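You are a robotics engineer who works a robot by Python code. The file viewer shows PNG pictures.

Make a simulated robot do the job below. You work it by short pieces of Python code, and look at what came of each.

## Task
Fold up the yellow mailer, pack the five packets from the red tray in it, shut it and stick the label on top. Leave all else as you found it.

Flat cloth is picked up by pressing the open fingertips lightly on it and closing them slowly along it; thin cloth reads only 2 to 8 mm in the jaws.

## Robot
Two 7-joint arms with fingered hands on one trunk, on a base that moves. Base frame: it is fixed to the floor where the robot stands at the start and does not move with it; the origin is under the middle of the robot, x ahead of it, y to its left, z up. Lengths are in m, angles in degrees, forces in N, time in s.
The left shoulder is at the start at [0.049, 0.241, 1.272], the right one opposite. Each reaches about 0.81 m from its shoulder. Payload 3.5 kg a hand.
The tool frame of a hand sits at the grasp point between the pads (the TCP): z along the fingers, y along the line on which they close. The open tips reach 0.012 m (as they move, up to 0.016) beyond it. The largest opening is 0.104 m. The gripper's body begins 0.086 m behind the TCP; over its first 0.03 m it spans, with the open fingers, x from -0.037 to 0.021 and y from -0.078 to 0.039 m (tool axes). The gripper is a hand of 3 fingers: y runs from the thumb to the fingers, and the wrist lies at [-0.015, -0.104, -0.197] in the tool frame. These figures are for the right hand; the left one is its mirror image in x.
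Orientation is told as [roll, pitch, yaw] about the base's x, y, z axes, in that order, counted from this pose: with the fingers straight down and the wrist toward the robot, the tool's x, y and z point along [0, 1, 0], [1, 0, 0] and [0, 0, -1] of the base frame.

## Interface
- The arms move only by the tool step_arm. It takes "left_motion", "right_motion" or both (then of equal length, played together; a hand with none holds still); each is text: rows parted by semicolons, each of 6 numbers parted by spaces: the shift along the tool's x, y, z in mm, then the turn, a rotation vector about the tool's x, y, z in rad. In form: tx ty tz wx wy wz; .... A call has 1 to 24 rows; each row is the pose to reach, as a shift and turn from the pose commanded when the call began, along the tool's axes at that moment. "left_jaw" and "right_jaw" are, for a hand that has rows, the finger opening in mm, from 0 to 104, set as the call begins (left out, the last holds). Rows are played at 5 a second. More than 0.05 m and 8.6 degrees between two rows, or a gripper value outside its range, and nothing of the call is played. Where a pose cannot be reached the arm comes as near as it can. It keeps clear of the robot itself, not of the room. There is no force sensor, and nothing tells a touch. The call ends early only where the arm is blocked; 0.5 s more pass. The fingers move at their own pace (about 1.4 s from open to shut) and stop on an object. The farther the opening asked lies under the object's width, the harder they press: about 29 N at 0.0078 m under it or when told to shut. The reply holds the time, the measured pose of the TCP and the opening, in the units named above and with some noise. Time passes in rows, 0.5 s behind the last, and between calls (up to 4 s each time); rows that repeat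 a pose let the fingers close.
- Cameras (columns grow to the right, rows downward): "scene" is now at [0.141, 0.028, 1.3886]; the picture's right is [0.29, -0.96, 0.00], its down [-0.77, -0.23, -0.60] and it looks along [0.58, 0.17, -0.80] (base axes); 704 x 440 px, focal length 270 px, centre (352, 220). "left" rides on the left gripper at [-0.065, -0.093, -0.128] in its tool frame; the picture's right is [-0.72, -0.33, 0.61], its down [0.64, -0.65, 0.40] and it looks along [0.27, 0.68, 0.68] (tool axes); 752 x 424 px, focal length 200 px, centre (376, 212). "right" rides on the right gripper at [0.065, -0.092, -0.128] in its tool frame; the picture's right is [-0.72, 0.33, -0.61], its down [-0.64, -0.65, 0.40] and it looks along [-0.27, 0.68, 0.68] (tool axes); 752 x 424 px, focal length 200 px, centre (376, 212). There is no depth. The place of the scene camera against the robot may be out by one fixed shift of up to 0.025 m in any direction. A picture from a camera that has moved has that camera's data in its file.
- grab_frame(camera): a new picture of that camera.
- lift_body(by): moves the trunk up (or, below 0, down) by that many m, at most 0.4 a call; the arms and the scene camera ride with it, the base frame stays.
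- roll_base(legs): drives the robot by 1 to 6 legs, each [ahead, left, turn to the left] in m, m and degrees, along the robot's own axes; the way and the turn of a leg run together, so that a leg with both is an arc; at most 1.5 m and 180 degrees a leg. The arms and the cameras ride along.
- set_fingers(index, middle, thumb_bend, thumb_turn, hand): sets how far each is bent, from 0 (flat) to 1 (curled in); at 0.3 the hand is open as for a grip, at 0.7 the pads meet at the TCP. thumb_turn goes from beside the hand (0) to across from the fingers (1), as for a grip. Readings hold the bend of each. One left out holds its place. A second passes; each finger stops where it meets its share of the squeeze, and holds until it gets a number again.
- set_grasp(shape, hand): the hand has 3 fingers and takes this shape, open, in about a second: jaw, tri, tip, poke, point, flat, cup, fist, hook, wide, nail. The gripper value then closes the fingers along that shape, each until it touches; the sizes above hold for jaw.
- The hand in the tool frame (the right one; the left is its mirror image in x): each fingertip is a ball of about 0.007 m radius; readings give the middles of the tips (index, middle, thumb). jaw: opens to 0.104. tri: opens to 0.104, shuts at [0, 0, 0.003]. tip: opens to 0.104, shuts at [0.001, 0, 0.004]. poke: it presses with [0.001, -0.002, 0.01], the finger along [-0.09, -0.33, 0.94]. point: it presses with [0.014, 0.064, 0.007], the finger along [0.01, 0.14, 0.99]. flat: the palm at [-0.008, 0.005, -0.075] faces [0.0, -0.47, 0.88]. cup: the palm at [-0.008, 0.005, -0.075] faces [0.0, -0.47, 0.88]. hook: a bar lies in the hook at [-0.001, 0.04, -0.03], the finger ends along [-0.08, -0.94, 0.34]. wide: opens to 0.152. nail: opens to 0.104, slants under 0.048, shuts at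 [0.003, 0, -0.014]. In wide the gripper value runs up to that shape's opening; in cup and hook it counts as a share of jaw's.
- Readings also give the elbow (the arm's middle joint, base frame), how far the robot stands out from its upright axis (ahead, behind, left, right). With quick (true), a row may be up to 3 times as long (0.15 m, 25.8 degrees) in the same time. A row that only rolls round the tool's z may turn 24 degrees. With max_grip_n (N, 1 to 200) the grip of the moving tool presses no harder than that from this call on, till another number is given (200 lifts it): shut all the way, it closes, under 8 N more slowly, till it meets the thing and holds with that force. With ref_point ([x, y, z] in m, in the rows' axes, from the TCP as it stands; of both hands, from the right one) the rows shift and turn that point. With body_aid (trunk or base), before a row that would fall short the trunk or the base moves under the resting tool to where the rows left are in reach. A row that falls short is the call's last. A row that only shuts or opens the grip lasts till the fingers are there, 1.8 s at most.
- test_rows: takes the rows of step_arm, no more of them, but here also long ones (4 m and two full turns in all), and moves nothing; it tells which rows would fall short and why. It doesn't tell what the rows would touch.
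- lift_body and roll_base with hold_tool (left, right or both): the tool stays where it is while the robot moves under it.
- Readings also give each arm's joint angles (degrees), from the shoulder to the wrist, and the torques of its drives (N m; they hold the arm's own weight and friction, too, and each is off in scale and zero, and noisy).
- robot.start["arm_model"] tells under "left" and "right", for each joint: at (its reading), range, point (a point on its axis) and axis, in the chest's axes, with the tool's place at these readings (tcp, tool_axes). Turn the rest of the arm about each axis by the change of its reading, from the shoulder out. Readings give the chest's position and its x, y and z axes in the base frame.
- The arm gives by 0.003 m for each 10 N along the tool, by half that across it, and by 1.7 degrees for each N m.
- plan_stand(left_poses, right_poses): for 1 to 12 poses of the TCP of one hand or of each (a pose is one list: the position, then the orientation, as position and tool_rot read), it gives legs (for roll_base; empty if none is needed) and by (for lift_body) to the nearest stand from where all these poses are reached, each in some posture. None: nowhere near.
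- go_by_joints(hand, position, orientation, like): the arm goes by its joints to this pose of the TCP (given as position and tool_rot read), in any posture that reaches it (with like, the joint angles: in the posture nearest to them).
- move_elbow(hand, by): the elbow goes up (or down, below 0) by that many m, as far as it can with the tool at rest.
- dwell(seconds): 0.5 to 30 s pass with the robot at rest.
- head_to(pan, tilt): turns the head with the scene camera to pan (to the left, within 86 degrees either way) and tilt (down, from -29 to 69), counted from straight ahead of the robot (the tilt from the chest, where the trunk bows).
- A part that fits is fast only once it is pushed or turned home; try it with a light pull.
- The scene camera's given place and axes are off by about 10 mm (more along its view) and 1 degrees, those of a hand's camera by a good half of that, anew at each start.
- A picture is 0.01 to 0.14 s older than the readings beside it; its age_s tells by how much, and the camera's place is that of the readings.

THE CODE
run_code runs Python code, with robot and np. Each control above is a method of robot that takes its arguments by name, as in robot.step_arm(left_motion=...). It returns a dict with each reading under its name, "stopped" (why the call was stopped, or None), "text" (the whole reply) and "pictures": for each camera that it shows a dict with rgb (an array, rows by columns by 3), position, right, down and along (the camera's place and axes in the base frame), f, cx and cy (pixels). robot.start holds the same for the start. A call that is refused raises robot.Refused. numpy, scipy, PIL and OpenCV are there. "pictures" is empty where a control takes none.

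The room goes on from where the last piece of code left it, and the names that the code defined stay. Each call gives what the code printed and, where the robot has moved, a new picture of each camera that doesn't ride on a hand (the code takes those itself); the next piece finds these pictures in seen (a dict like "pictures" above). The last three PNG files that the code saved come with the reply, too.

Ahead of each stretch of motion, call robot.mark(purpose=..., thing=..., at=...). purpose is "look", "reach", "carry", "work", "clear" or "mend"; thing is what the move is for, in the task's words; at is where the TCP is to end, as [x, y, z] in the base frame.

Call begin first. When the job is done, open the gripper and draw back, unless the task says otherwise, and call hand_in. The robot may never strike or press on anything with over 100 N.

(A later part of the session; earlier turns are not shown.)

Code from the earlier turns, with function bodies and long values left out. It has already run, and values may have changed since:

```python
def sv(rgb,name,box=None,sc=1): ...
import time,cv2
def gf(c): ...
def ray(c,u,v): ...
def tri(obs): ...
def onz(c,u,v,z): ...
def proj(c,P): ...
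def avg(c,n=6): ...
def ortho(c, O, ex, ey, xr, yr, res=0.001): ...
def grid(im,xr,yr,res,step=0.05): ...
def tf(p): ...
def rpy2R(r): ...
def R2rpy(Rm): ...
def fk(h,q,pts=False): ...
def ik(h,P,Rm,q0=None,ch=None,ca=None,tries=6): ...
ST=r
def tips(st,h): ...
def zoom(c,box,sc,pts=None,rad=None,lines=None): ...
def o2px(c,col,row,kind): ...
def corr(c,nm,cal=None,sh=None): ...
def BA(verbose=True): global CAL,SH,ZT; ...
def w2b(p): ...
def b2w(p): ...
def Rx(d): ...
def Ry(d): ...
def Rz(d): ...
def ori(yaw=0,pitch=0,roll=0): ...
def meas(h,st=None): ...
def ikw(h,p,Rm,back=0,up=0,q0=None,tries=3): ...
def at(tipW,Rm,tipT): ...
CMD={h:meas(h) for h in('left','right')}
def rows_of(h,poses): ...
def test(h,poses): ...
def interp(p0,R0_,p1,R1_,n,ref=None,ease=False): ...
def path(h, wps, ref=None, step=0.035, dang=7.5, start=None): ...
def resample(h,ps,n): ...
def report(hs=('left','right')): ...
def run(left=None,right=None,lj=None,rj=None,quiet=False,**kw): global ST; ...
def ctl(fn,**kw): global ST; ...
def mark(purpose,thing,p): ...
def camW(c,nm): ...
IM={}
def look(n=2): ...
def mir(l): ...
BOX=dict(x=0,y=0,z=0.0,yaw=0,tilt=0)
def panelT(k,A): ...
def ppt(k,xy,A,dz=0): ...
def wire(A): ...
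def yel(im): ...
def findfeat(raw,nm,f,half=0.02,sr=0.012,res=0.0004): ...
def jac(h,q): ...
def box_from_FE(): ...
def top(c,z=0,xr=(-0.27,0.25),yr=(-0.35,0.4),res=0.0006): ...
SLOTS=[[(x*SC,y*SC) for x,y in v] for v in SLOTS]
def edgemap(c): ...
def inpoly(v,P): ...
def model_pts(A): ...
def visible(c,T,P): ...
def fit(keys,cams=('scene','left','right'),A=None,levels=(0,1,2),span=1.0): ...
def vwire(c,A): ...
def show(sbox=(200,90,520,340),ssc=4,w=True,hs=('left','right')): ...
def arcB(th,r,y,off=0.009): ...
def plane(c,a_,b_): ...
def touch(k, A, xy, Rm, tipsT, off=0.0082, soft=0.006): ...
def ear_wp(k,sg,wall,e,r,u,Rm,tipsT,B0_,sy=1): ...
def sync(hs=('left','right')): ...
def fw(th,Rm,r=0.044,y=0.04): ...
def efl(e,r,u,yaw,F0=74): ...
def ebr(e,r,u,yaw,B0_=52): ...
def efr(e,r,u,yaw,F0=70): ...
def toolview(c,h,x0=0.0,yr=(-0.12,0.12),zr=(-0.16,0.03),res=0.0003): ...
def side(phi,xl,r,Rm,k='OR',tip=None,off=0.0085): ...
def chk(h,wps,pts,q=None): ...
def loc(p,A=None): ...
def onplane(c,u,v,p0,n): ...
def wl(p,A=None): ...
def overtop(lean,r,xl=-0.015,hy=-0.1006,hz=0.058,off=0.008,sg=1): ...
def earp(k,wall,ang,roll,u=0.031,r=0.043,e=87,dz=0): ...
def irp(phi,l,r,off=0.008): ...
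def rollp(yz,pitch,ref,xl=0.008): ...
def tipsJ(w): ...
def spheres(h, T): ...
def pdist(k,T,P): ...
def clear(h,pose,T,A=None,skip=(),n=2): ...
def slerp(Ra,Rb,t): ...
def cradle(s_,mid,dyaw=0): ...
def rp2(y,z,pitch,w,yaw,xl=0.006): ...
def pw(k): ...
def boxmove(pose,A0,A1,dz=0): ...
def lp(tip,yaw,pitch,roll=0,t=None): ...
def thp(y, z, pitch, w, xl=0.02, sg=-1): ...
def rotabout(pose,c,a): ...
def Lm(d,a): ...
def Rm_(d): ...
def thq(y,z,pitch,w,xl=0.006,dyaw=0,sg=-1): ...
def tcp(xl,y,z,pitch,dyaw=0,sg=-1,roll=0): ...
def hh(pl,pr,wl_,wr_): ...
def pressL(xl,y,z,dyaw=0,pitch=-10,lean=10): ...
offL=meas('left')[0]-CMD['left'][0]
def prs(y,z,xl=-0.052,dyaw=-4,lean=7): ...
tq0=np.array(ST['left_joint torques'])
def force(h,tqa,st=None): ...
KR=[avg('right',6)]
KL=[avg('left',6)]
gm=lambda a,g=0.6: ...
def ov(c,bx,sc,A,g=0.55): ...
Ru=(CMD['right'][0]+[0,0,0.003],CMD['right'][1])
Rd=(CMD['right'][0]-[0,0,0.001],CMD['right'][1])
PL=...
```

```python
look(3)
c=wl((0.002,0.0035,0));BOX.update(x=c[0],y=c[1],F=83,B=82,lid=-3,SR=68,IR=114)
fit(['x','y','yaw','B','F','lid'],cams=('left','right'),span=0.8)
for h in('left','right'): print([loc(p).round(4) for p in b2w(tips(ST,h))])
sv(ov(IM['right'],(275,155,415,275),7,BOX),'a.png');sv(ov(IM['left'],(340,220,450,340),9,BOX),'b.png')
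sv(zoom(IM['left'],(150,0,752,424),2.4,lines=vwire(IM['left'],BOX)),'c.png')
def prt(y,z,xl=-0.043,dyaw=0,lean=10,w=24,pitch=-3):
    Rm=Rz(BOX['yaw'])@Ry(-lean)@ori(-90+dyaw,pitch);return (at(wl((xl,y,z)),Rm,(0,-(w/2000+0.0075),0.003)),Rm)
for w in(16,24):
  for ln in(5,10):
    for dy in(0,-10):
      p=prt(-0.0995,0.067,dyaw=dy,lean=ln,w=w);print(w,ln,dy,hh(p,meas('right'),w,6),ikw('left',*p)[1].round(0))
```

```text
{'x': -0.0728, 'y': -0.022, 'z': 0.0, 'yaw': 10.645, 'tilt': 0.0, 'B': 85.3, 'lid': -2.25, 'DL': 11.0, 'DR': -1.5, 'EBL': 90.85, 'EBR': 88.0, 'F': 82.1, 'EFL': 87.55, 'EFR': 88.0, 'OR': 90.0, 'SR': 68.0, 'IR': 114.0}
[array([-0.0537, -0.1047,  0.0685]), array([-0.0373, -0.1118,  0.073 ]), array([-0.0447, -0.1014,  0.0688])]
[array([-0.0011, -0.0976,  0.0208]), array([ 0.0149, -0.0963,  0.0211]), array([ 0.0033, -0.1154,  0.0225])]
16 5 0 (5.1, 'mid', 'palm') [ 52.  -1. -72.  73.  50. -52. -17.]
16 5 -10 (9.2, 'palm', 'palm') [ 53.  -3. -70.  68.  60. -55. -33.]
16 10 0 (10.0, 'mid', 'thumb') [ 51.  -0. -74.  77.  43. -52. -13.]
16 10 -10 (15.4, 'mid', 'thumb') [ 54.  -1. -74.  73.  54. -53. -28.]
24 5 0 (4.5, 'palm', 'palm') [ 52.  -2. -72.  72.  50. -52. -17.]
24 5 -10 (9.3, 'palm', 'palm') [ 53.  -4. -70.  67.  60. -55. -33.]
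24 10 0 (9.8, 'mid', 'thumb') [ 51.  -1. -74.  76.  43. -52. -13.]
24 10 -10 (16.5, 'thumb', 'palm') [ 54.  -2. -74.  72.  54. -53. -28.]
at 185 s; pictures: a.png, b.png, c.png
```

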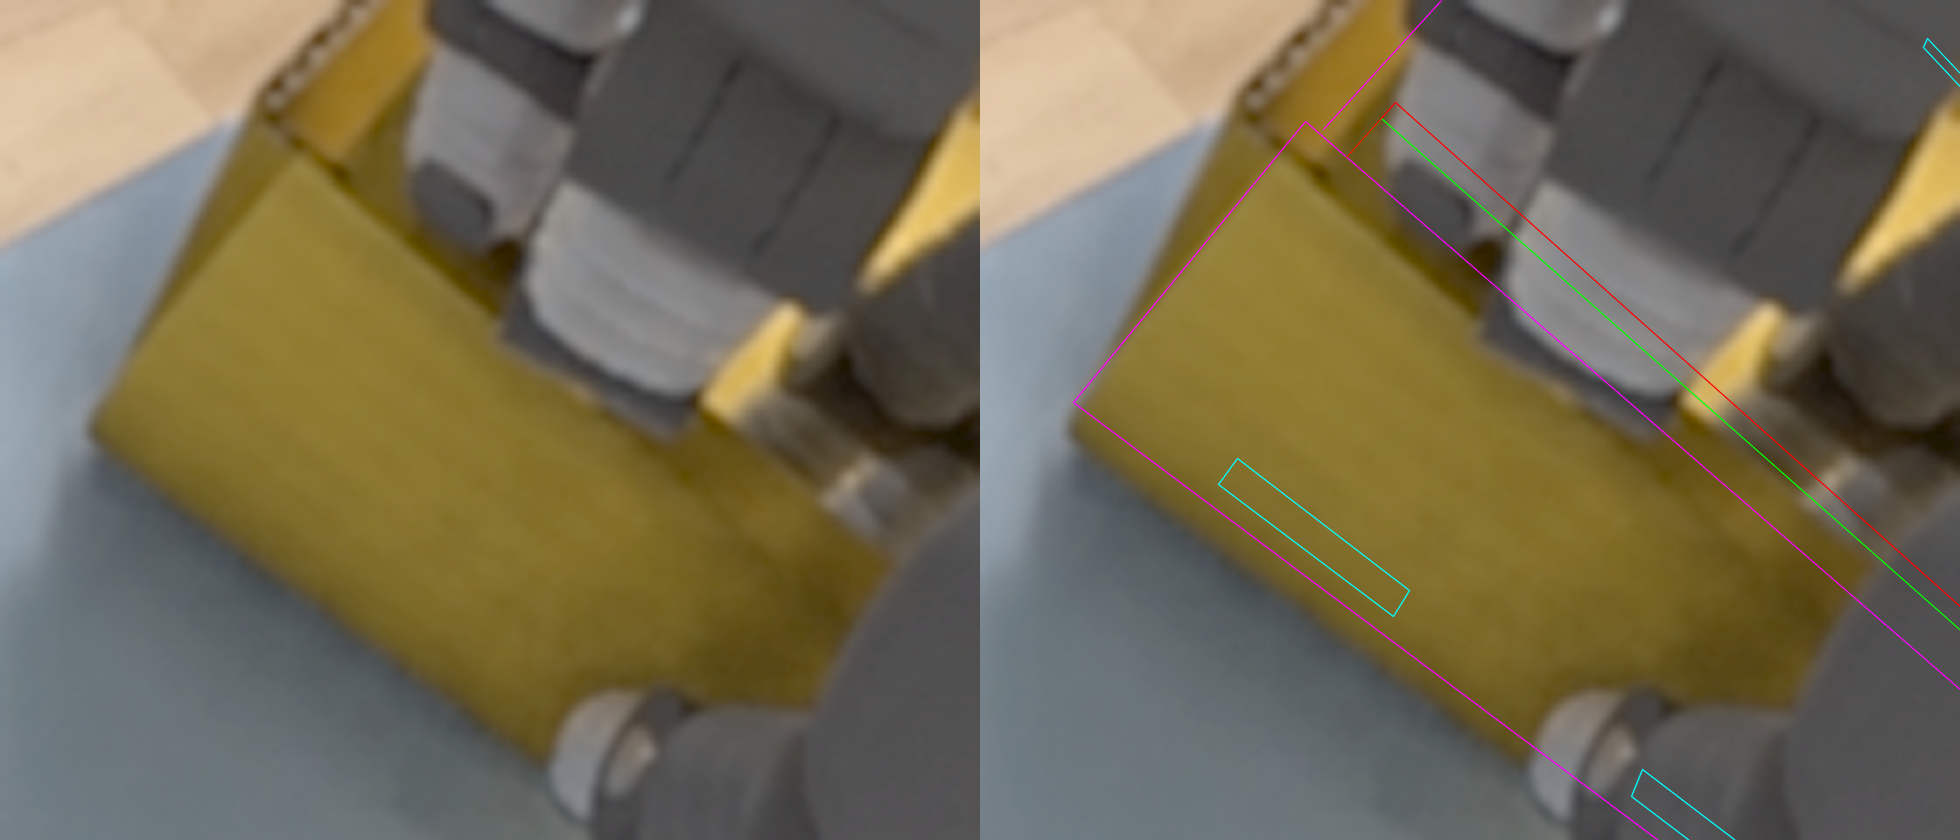

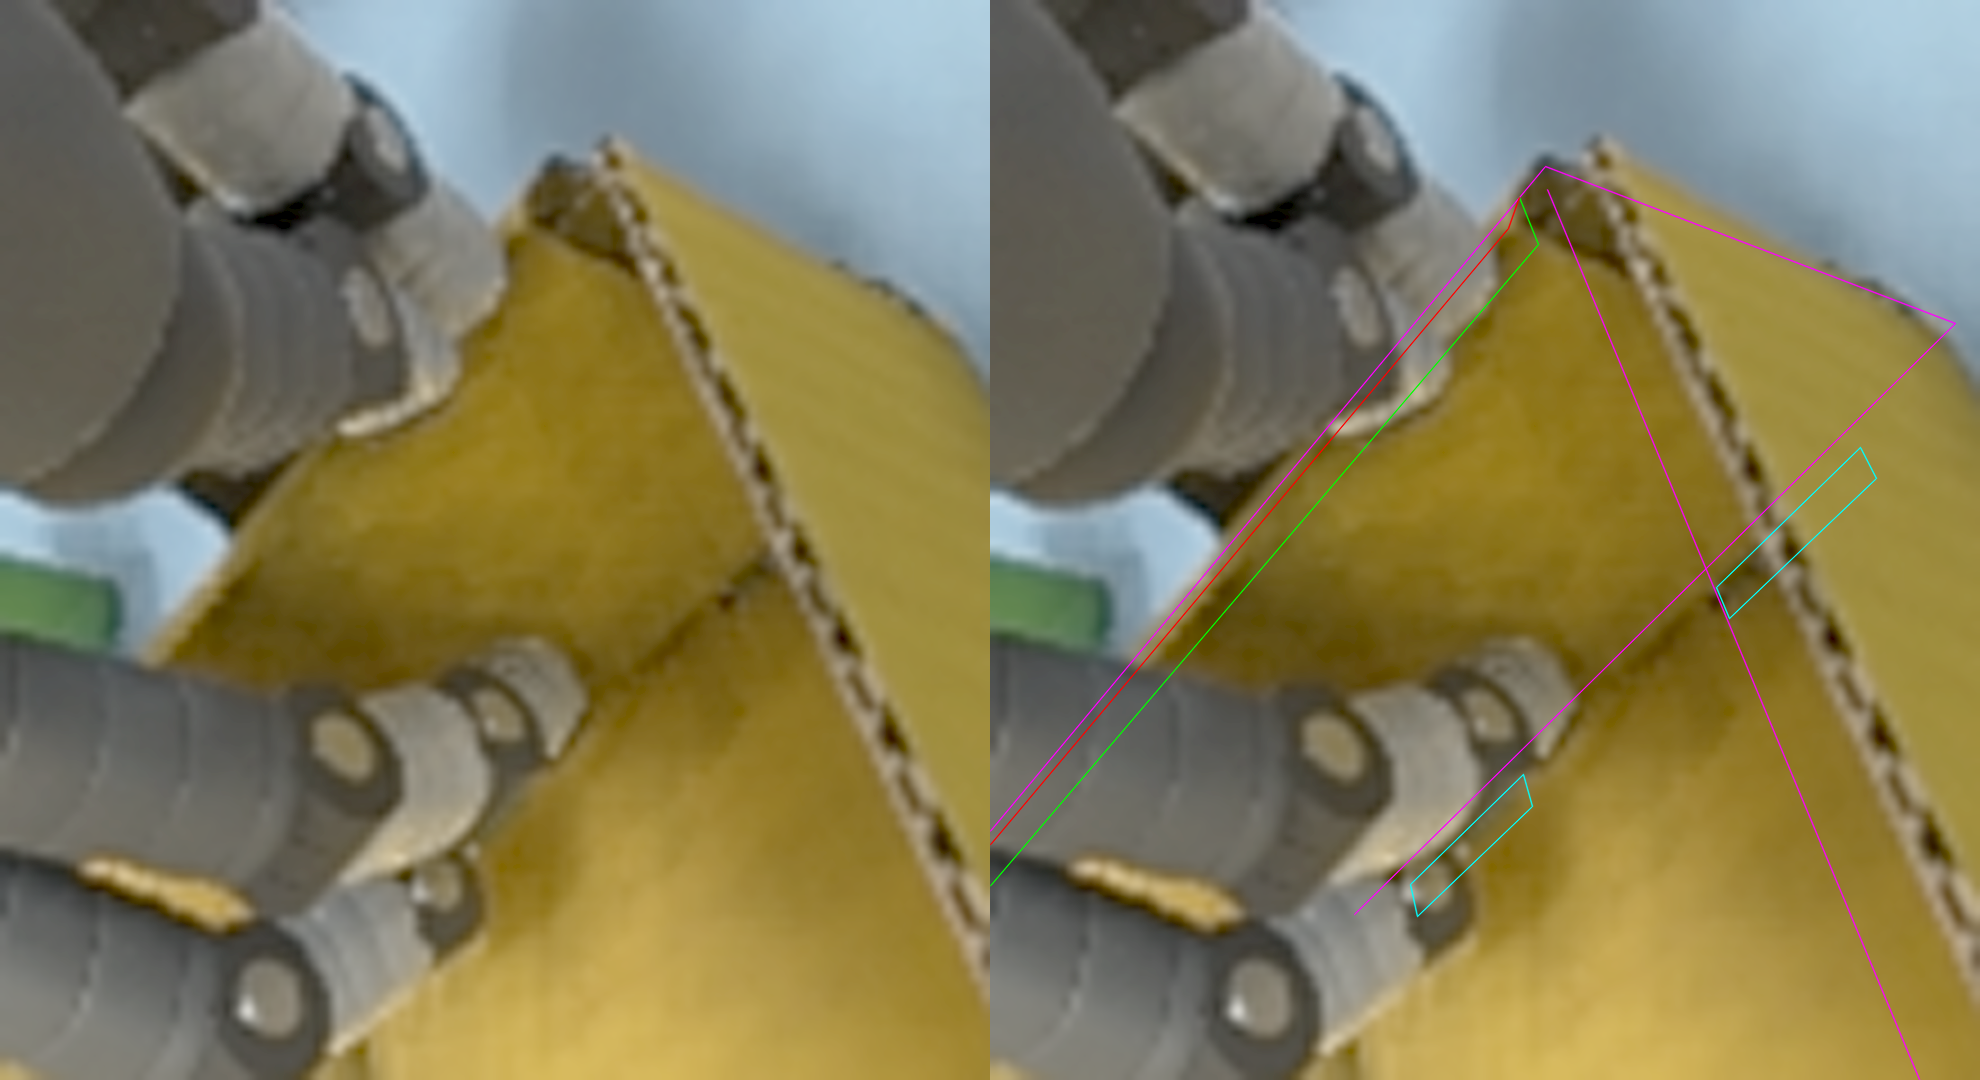

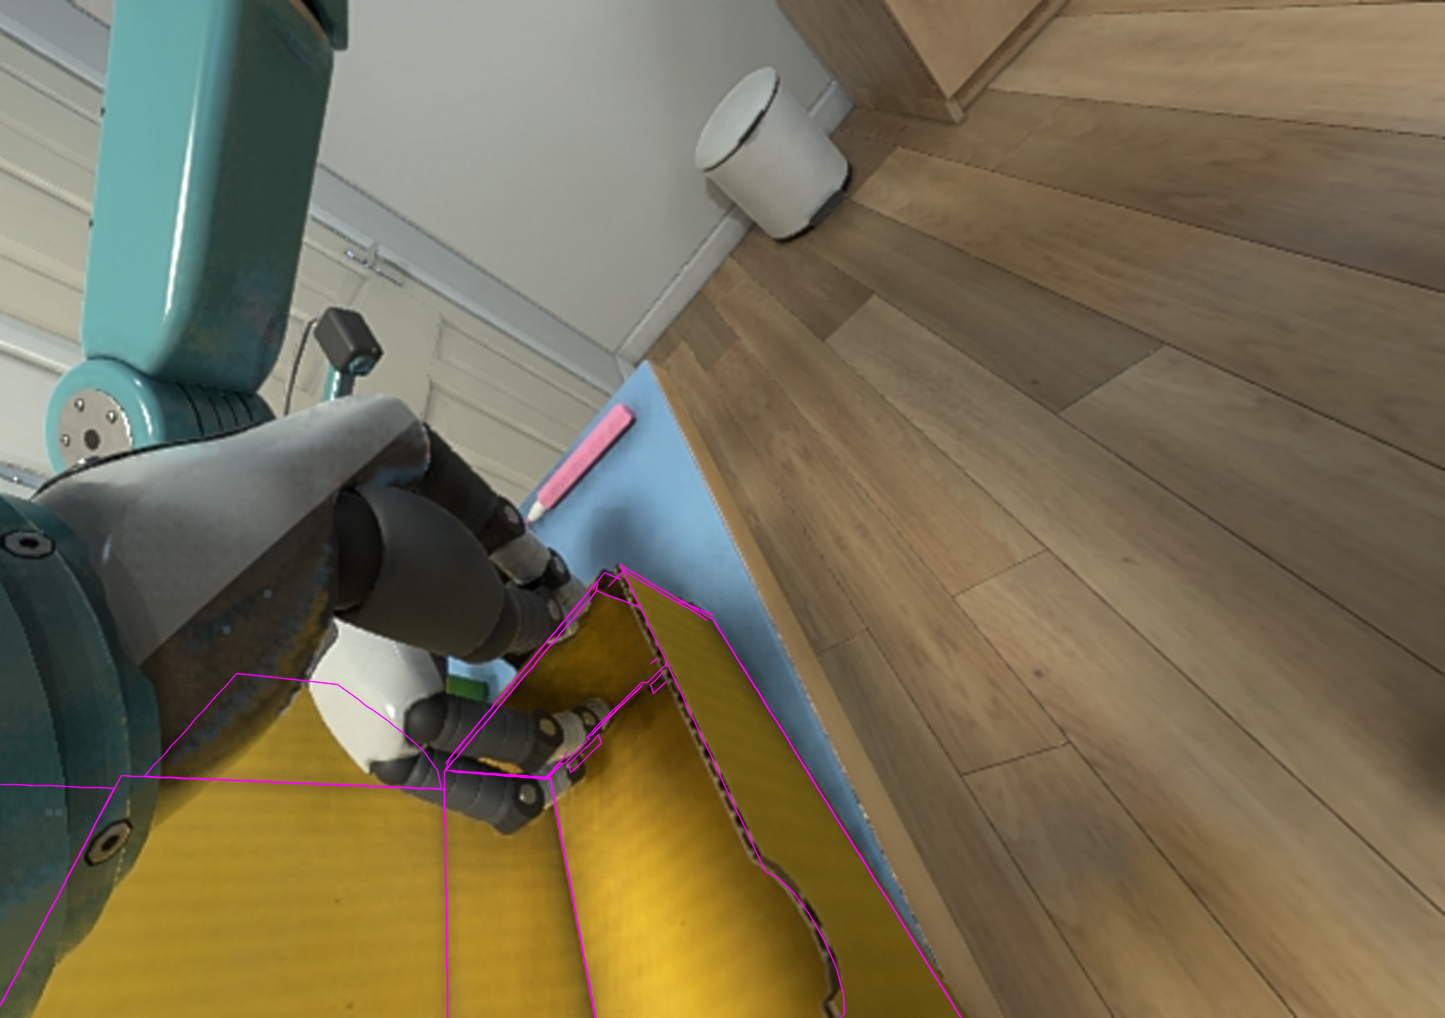

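```python
for z in(0.058,0.060,0.062,0.064):
    a=[loc(onz(IM['left'],340+u/9,220+v/9,z)).round(4)[:2].tolist() for u,v in((175,660),(240,580),(520,232))]
    b=[loc(onz(IM['right'],275+u/7,155+v/7,z)).round(4)[:2].tolist() for u,v in((710,410),(885,555))]
    o=[loc(onz(IM['right'],275+u/7,155+v/7,z)).round(4)[:2].tolist() for u,v in((295,160),(440,280),(700,490))]
    print(z,'L ridge',a,'R ridge',b,'R outer',o)
print('L thumb nail',[loc(onz(IM['left'],340+u/9,220+v/9,0.060)).round(4).tolist() for u,v in((350,435),(450,390))])
print('mid nail',[loc(onz(IM['right'],275+u/7,155+v/7,0.061)).round(4).tolist() for u,v in((500,335),(675,438))])
tl=b2w(tips(ST,'left'));tr=b2w(tips(ST,'right'))
sv(gm(zoom(IM['right'],(275,140,415,285),7,pts=np.r_[tl,tr],rad=0.007)),'a.png');sv(gm(zoom(IM['left'],(340,220,450,340),9,pts=np.r_[tl,tr],rad=0.007)),'b.png')
```

```text
0.058 L ridge [[0.0128, -0.104], [-0.0019, -0.1043], [-0.0571, -0.106]] R ridge [[-0.0209, -0.1009], [0.0039, -0.0999]] R outer [[-0.065, -0.1112], [-0.0494, -0.1109], [-0.0184, -0.1098]]
0.06 L ridge [[0.0098, -0.1016], [-0.0046, -0.102], [-0.0587, -0.1036]] R ridge [[-0.0218, -0.1029], [0.0025, -0.1019]] R outer [[-0.0649, -0.113], [-0.0497, -0.1127], [-0.0193, -0.1117]]
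0.062 L ridge [[0.0069, -0.0993], [-0.0073, -0.0996], [-0.0604, -0.1012]] R ridge [[-0.0227, -0.105], [0.0011, -0.104]] R outer [[-0.0648, -0.1149], [-0.05, -0.1146], [-0.0203, -0.1135]]
0.064 L ridge [[0.0039, -0.0969], [-0.0099, -0.0973], [-0.062, -0.0989]] R ridge [[-0.0235, -0.107], [-0.0003, -0.1061]] R outer [[-0.0648, -0.1167], [-0.0502, -0.1164], [-0.0212, -0.1154]]
L thumb nail [[-0.0276, -0.1035, 0.06], [-0.0434, -0.0964, 0.06]]
mid nail [[-0.043, -0.114, 0.061], [-0.0242, -0.1097, 0.061]]
at 185 s; pictures: a.png, b.png
```

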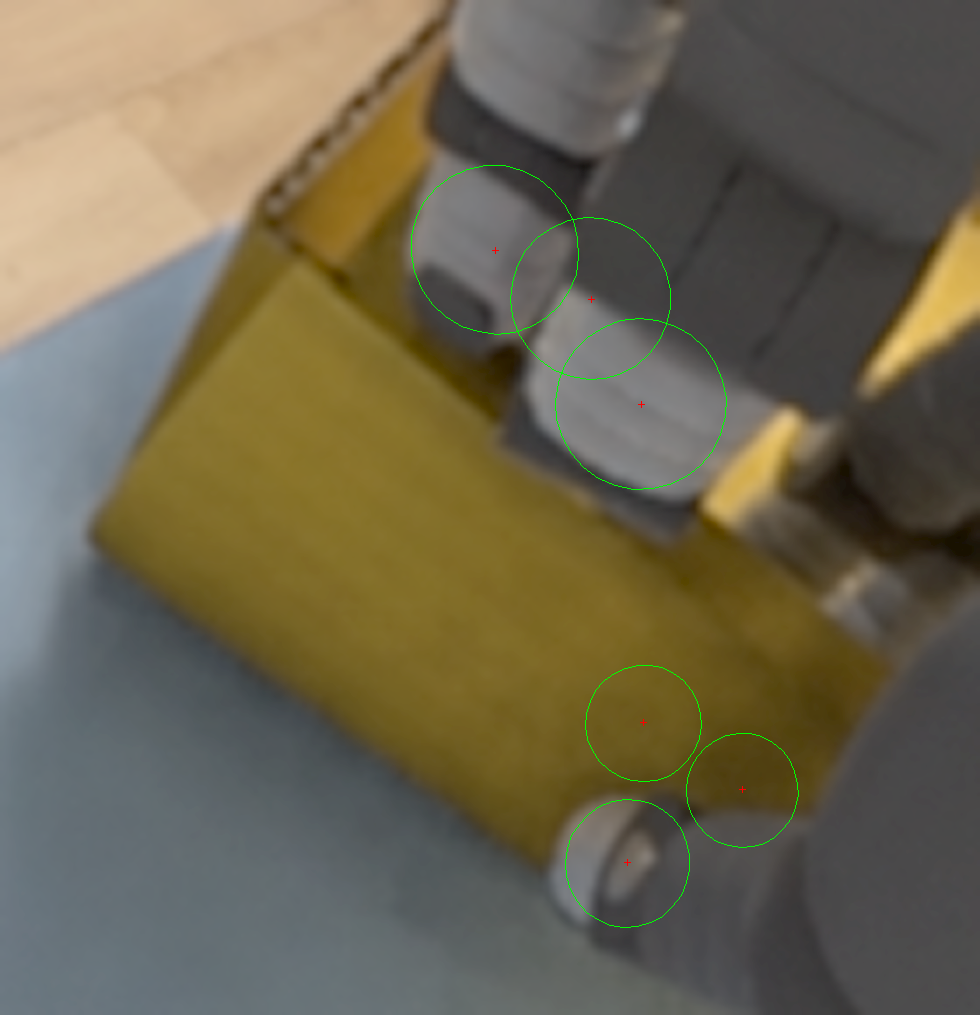

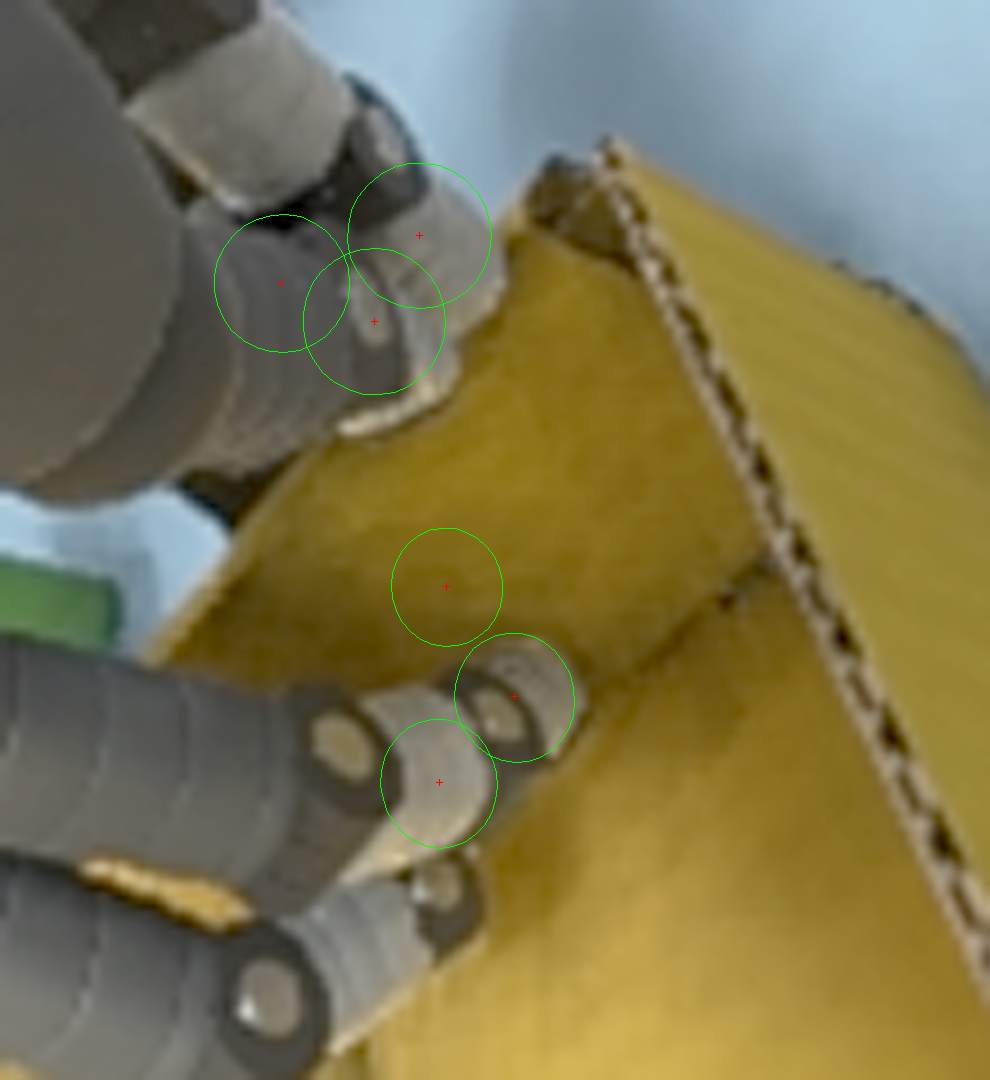

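```python
def prt(y,z,xl=-0.044,dyaw=-8,lean=10,w=24,pitch=0,T=None):
    Rm=Rz(BOX['yaw'])@Ry(-lean)@ori(-90+dyaw,pitch);return (at(wl((xl,y,z)),Rm,(0,-(w/2000+0.0075),0.003) if T is None else T)-offL,Rm)
up=(CMD['left'][0]+[0,0,0.022],CMD['left'][1])
hv=prt(-0.1012,0.0755)
PL=[up]+path('left',[hv],start=up,dang=6,step=0.01)
print([hh((p[0]+offL,p[1]),meas('right'),24,6) for p in PL]);r=test('left',PL)
run(left=[(CMD['left'][0]+[0,0,0.011],CMD['left'][1]),up],quiet=True)
run(left=PL[1:],lj=24);report(('right',));tq0=np.array(ST['left_joint torques'])
look(3)
for h in('left','right'): print([loc(p).round(4) for p in b2w(tips(ST,h))])
print(ST['left_fingertips'],ST['right_fingertips'])
tl=b2w(tips(ST,'left'));tr=b2w(tips(ST,'right'))
RID=[np.array([wl((-0.06,-0.104,0.06)),wl((0.01,-0.1018,0.06))])]
sv(gm(zoom(IM['right'],(255,120,435,305),6,pts=tl,rad=0.007,lines=RID)),'a.png');sv(gm(zoom(IM['left'],(330,220,470,360),8,pts=tl,rad=0.007,lines=RID)),'b.png')
```

```text
[(17.5, 'mid', 'thumb'), (15.7, 'mid', 'thumb'), (15.0, 'mid', 'thumb'), (15.5, 'mid', 'thumb')]
every row is in reach
left fingertips at the last pose, as now bent (base frame): [[0.58, -0.094, 0.876], [0.598, -0.095, 0.878], [0.588, -0.088, 0.877]]
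t 188.9
left p [-0.0975 -0.1519  0.077 ] err mm [-2.1  0.8 -3.2] deg [ 0.1  0.3 -0.1] w 0.0235 bend [0.61, 0.61, 0.62, 1.0] 
   q [57.7, -3.4, -78.2, 72.1, 53.3, -53.7, -20.5] tq [8.74, -3.24, 5.59, 3.32, 0.18, 0.36, 0.05] 
   tips [[-0.102, -0.1711, 0.0718], [-0.0851, -0.1706, 0.0751], [-0.0978, -0.132, 0.0741]]
right p [-0.049  -0.128   0.0238] err mm [1.5 0.6 1.8] deg [ 0.  -0.1  0. ] w 0.0111 bend [0.68, 0.69, 0.68, 1.0] 
   q [51.3, 28.1, -61.1, 65.6, 90.8, -68.2, -78.6] tq [12.96, 1.25, 3.9, 3.57, 0.55, 0.22, 0.07] 
   tips [[-0.0558, -0.1183, 0.0209], [-0.0402, -0.116, 0.0215], [-0.0488, -0.1342, 0.0223]]
[array([-0.0562, -0.1411,  0.0718]), array([-0.0395, -0.1437,  0.0751]), array([-0.0449, -0.1035,  0.0741])]
[array([-0.0011, -0.0977,  0.0209]), array([ 0.0147, -0.0984,  0.0215]), array([ 0.0029, -0.1147,  0.0223])]
[[-0.0061, 0.0191, 0.0037], [0.0111, 0.0193, 0.0033], [0.0, -0.0198, 0.0035]] [[0.0051, 0.0107, 0.0029], [-0.0107, 0.0103, 0.0023], [0.0008, -0.0062, 0.0015]]
at 189 s; pictures: scene, a.png, b.png
```

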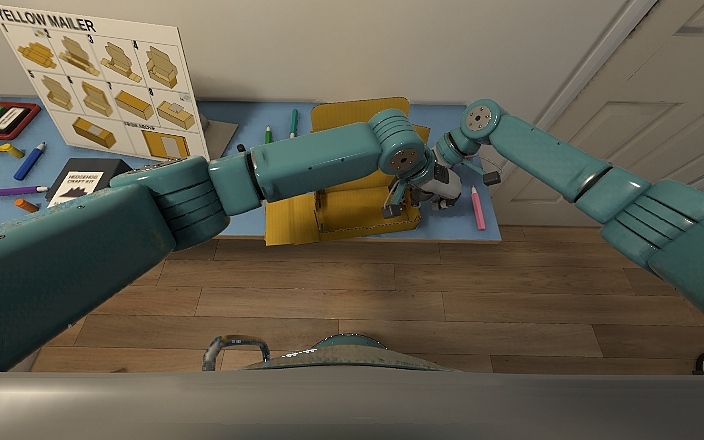

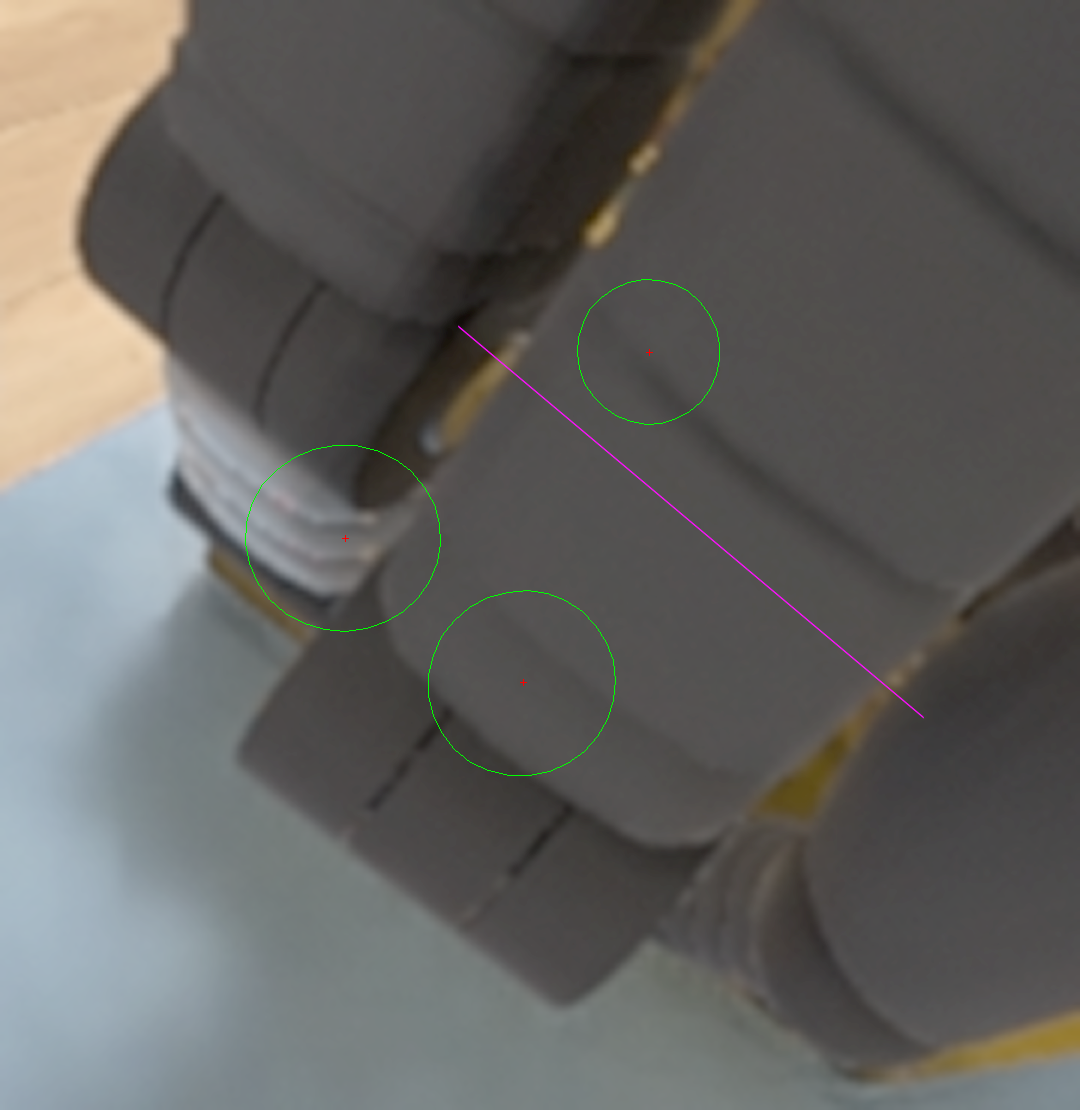

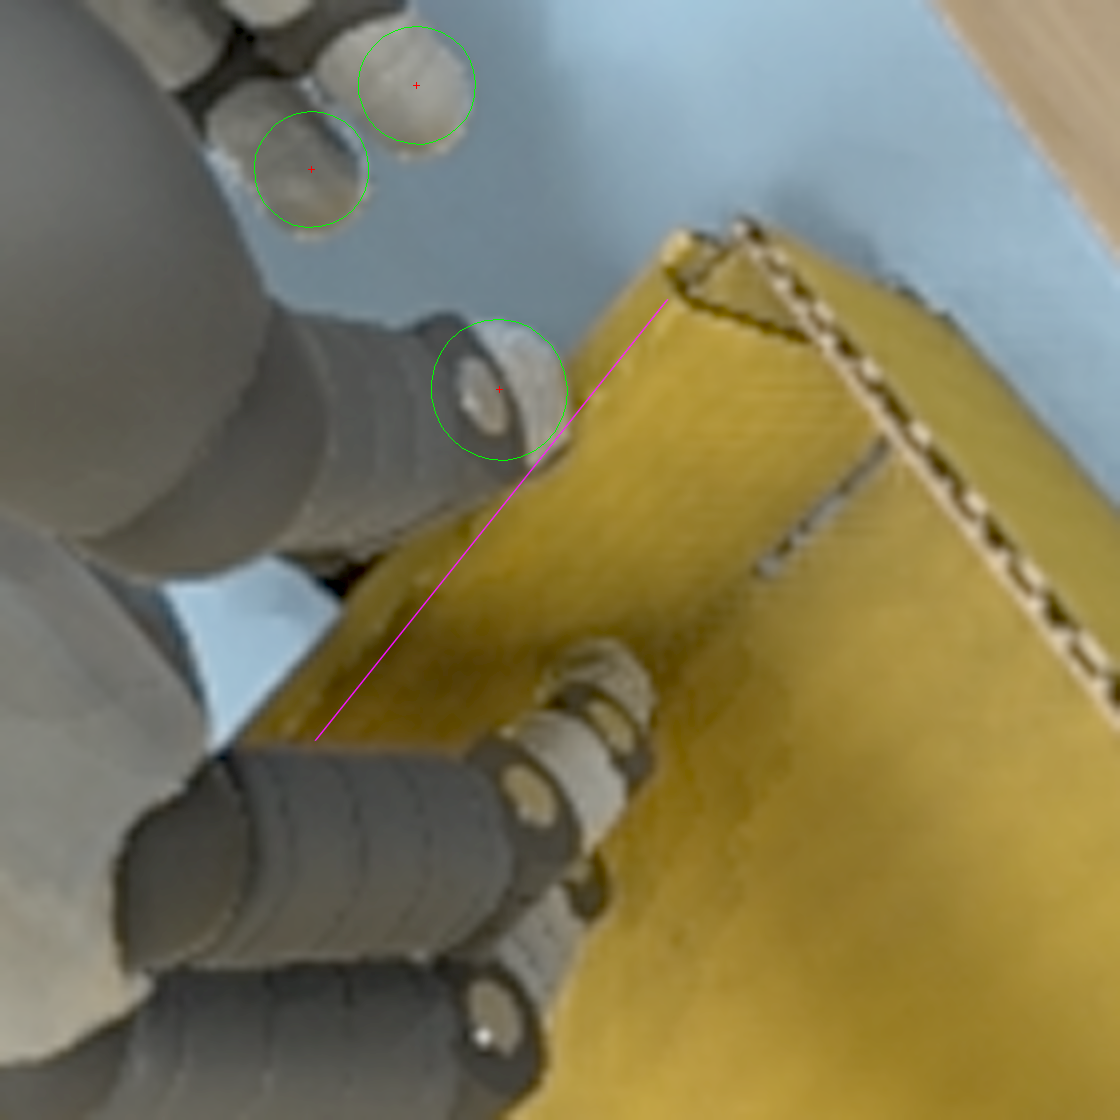

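```python
offL=meas('left')[0]-CMD['left'][0];TT=np.array([0,-0.0198,0.0035])
pz=lambda y,z:prt(y,z,T=TT)
def st(tag):
    print(tag,'F',force('left',tq0),'Lth',loc(b2w(tips(ST,'left'))[2]).round(4),ST['left_fingertips'][2],'R',[loc(p).round(4).tolist() for p in b2w(tips(ST,'right'))])
KL=[]
run(left=[pz(-0.1022,0.071),pz(-0.102,0.067),pz(-0.1015,0.063)],quiet=True);st('touch');KL.append(avg('left',3))
Rh_=CMD['right']
run(left=[pz(-0.1015,0.063),pz(-0.101,0.060),pz(-0.1005,0.056),pz(-0.100,0.052),pz(-0.0995,0.048)],right=[Rh_]*5,rj=15,quiet=True);st('eased');KL.append(avg('left',3))
sv(np.hstack([gm(zoom(c,(340,230,460,350),8)) for c in KL]),'a.png')
```

```text
touch F [ 0.5  0.9 -3.4] Lth [-0.0427 -0.1013  0.0655] [0.0, -0.0198, 0.0035] R [[-0.0012, -0.0979, 0.0208], [0.0146, -0.0986, 0.0214], [0.0028, -0.1149, 0.0222]]
eased F [ 1.5 -1.7 -0.9] Lth [-0.0437 -0.0975  0.0478] [-0.001, -0.0201, 0.0031] R [[-0.0008, -0.0961, 0.0199], [0.014, -0.0951, 0.0222], [0.0029, -0.1196, 0.0216]]
at 191 s; pictures: scene, a.png
```

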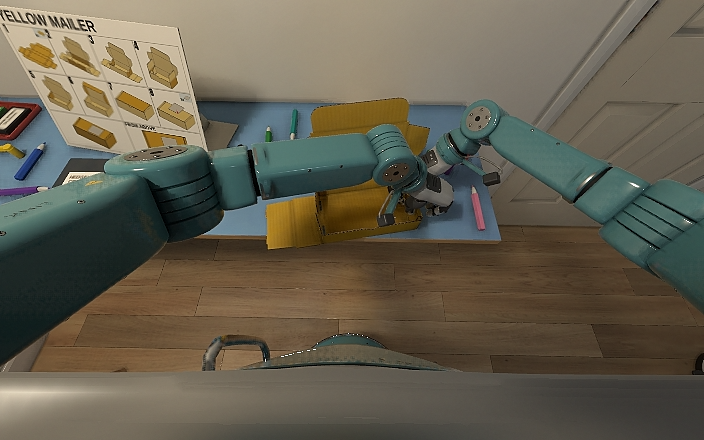

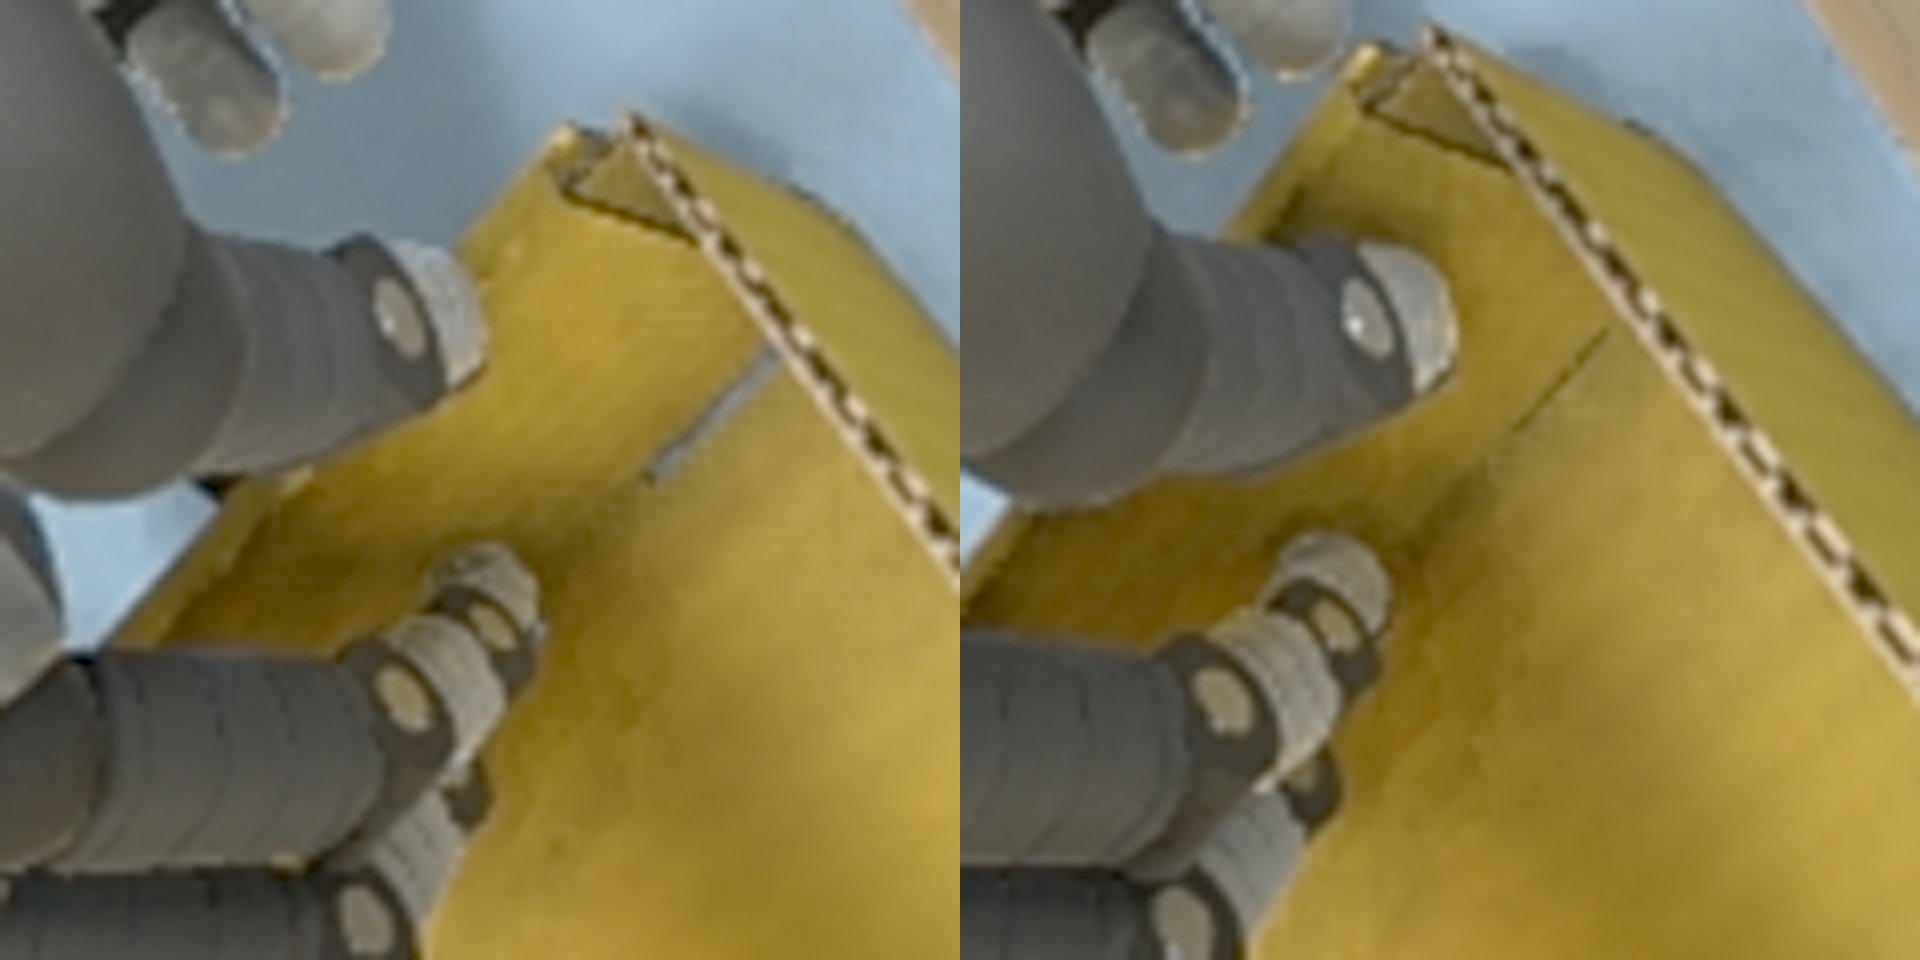

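```python
mark('mend','tabs of the right inner wall',pz(-0.102,0.072)[0])
run(left=[pz(-0.098,0.056),pz(-0.098,0.066),pz(-0.101,0.0725),pz(-0.103,0.0725)],right=[Rh_]*4,rj=0,max_grip_n=21,quiet=True);st('hover');tq0=np.array(ST['left_joint torques'])
IM['left']=camW(avg('left',5),'left');tl=b2w(tips(ST,'left'))
def gridov(c,bx,sc,z,ys):
    im=gm(zoom(c,bx,sc,pts=b2w(tips(ST,'left'))[2:],rad=0.007));raw=gm(zoom(c,bx,sc))
    for y,col in zip(ys,((255,0,0),(0,255,0),(0,0,255),(255,0,255))):
        cv2.polylines(im,[np.round((proj(c,np.array([wl((-0.062,y,z)),wl((0.01,y,z))]))-np.array(bx[:2]))*sc).astype('int32')],False,col,1,cv2.LINE_AA)
    return np.hstack([raw,im])
sv(gridov(IM['left'],(345,235,460,335),8,0.060,(-0.100,-0.104,-0.108,-0.112)),'a.png')
```

```text
hover F [ 1.6 -0.4 -0. ] Lth [-0.044  -0.1006  0.073 ] [0.0001, -0.0203, 0.0028] R [[-0.0031, -0.0957, 0.0196], [0.0153, -0.0949, 0.021], [0.003, -0.1144, 0.0226]]
at 193 s; pictures: scene, a.png
```

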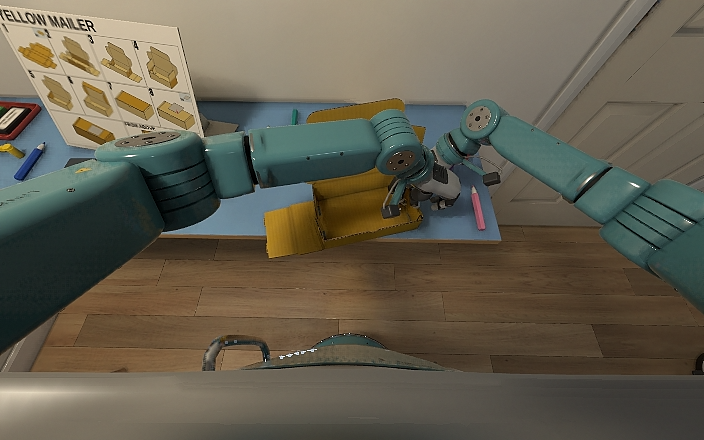

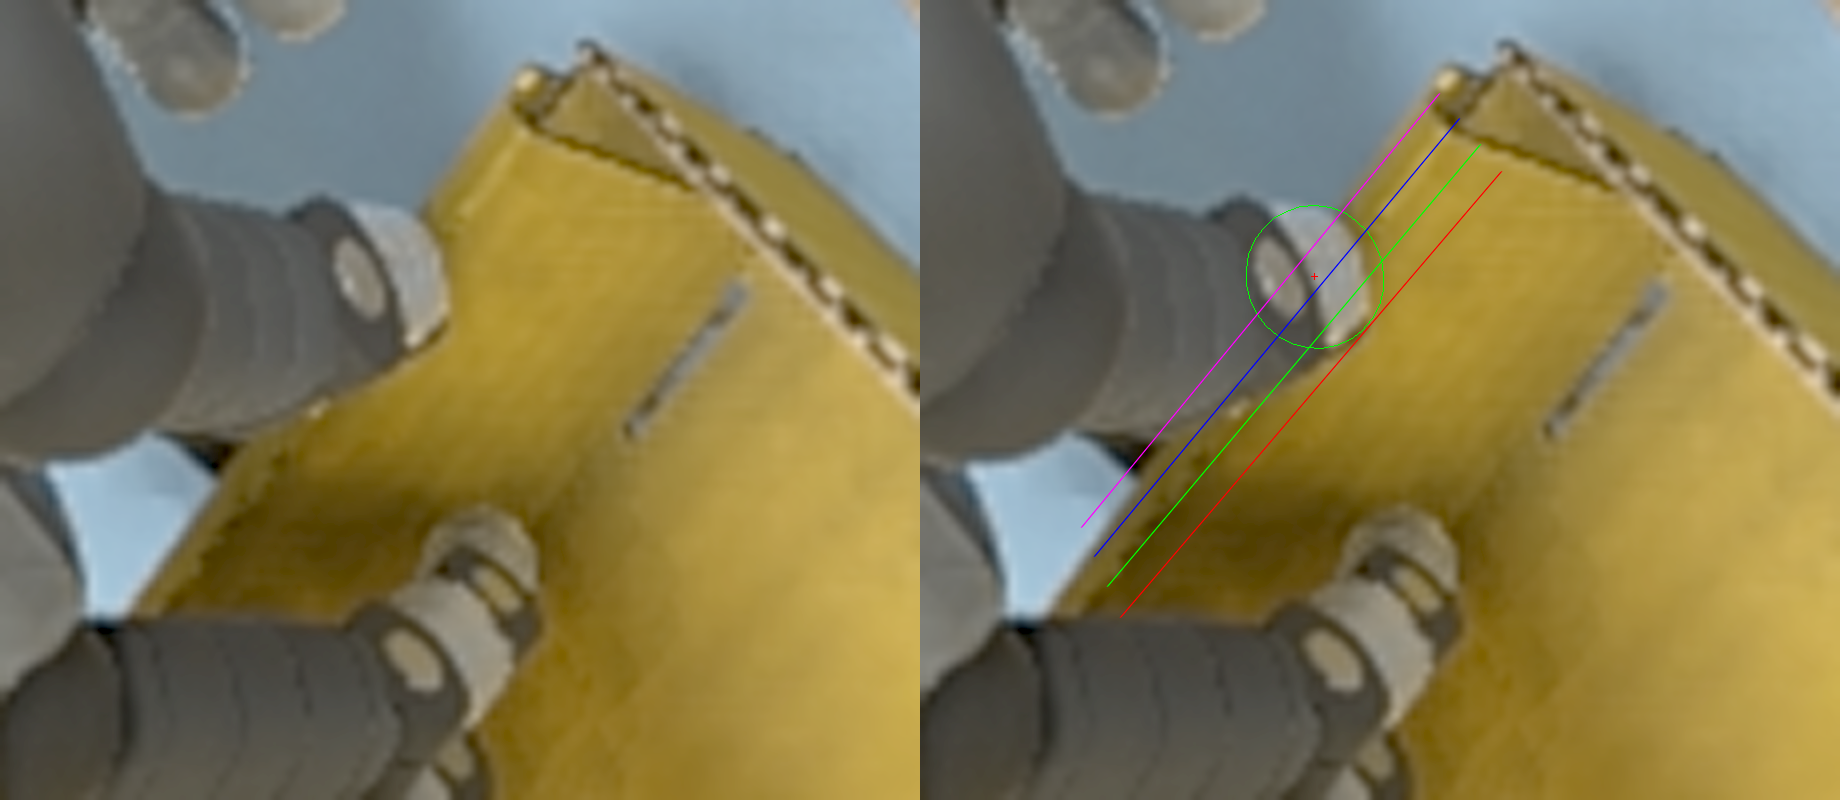

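```python
c=wl((0,-0.105,0));BOX['yaw']=15.3;c2=c-Rz(BOX['yaw'])@[0,-0.105,0];BOX.update(x=c2[0],y=c2[1],F=80,B=81)
look(2);fit(['x','y','yaw','B','F','lid'],cams=('left','scene'),span=1.0)
Tm=np.array([0.0114,0.1014,-0.0148]);Tt=np.array([0.0107,-0.0771,-0.0085])
ent0=cradle(35,(0.002,0.135,0.032),1);L0=CMD['left'];Re=ent0[1]
P1=path('left',[(L0[0]+Rz(BOX['yaw'])@[-0.008,0.018,0.014],L0[1]),(wl((-0.055,0.02,0.11)),slerp(L0[1],Re,0.3)),(wl((-0.045,0.13,0.11)),slerp(L0[1],Re,0.62))],dang=8.2,step=0.04)
q=None
for p in P1:
    e,q=ikw('left',p[0],p[1],q0=q);print(loc(p[0]).round(3),round(e,1),q.round(0),clear('left',p,tipsJ(24),n=1),hh(p,meas('right'),24,6))
sv(zoom(IM['scene'],(200,90,520,340),4,lines=vwire(IM['scene'],BOX)),'a.png');sv(zoom(IM['left'],(0,0,752,424),2,lines=vwire(IM['left'],BOX)),'b.png')
```

```text
{'x': -0.0791, 'y': -0.0249, 'z': 0.0, 'yaw': 14.25, 'tilt': 0.0, 'B': 83.25, 'lid': -1.5, 'DL': 11.0, 'DR': -1.5, 'EBL': 90.85, 'EBR': 88.0, 'F': 83.0, 'EFL': 87.55, 'EFR': 88.0, 'OR': 90.0, 'SR': 68.0, 'IR': 114.0}
[-0.054 -0.101  0.093] 0.0 [ 65.   1. -87.  80.  57. -50. -11.] [(23.1, 'idx', 'OR')] (22.3, 'mid', 'thumb')
[-0.054 -0.077  0.096] 0.0 [ 62.   8. -85.  88.  54. -50.  -4.] [(23.2, 'idx', 'IR')] (19.1, 'mid', 'palm')
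[-0.055 -0.053  0.1  ] 0.0 [ 59.  14. -82.  95.  51. -49.   2.] [(32.7, 'thumb', 'F')] (19.3, 'mid', 'palm')
[-0.055 -0.029  0.103] 0.0 [ 56.  20. -79. 101.  48. -48.   8.] [(34.2, 'thumb', 'F')] (28.2, 'mid', 'palm')
[-0.055 -0.004  0.107] 0.0 [ 52.  26. -77. 106.  46. -47.  13.] [(36.0, 'thumb', 'F')] (47.1, 'mid', 'palm')
[-0.055  0.02   0.11 ] 0.0 [ 48.  31. -73. 111.  44. -45.  18.] [(38.3, 'thumb', 'F')] (70.6, 'mid', 'palm')
[-0.053  0.042  0.11 ] 0.0 [ 43.  36. -70. 114.  42. -42.  23.] [(37.8, 'thumb', 'F')] (92.9, 'mid', 'palm')
[-0.051  0.064  0.11 ] 0.0 [ 38.  41. -66. 117.  40. -39.  28.] [(37.5, 'thumb', 'F')] (116.3, 'idx', 'palm')
[-0.049  0.086  0.11 ] 0.0 [ 33.  45. -63. 119.  39. -35.  33.] [(37.5, 'thumb', 'F')] (137.0, 'idx', 'palm')
[-0.047  0.108  0.11 ] 0.0 [ 27.  49. -58. 121.  37. -32.  39.] [(39.9, 'thumb', 'F')] (158.4, 'idx', 'palm')
[-0.045  0.13   0.11 ] 0.0 [ 20.  52. -53. 122.  35. -28.  44.] [(45.1, 'mid', 'EFL')] (180.5, 'idx', 'palm')
at 193 s; pictures: a.png, b.png
```

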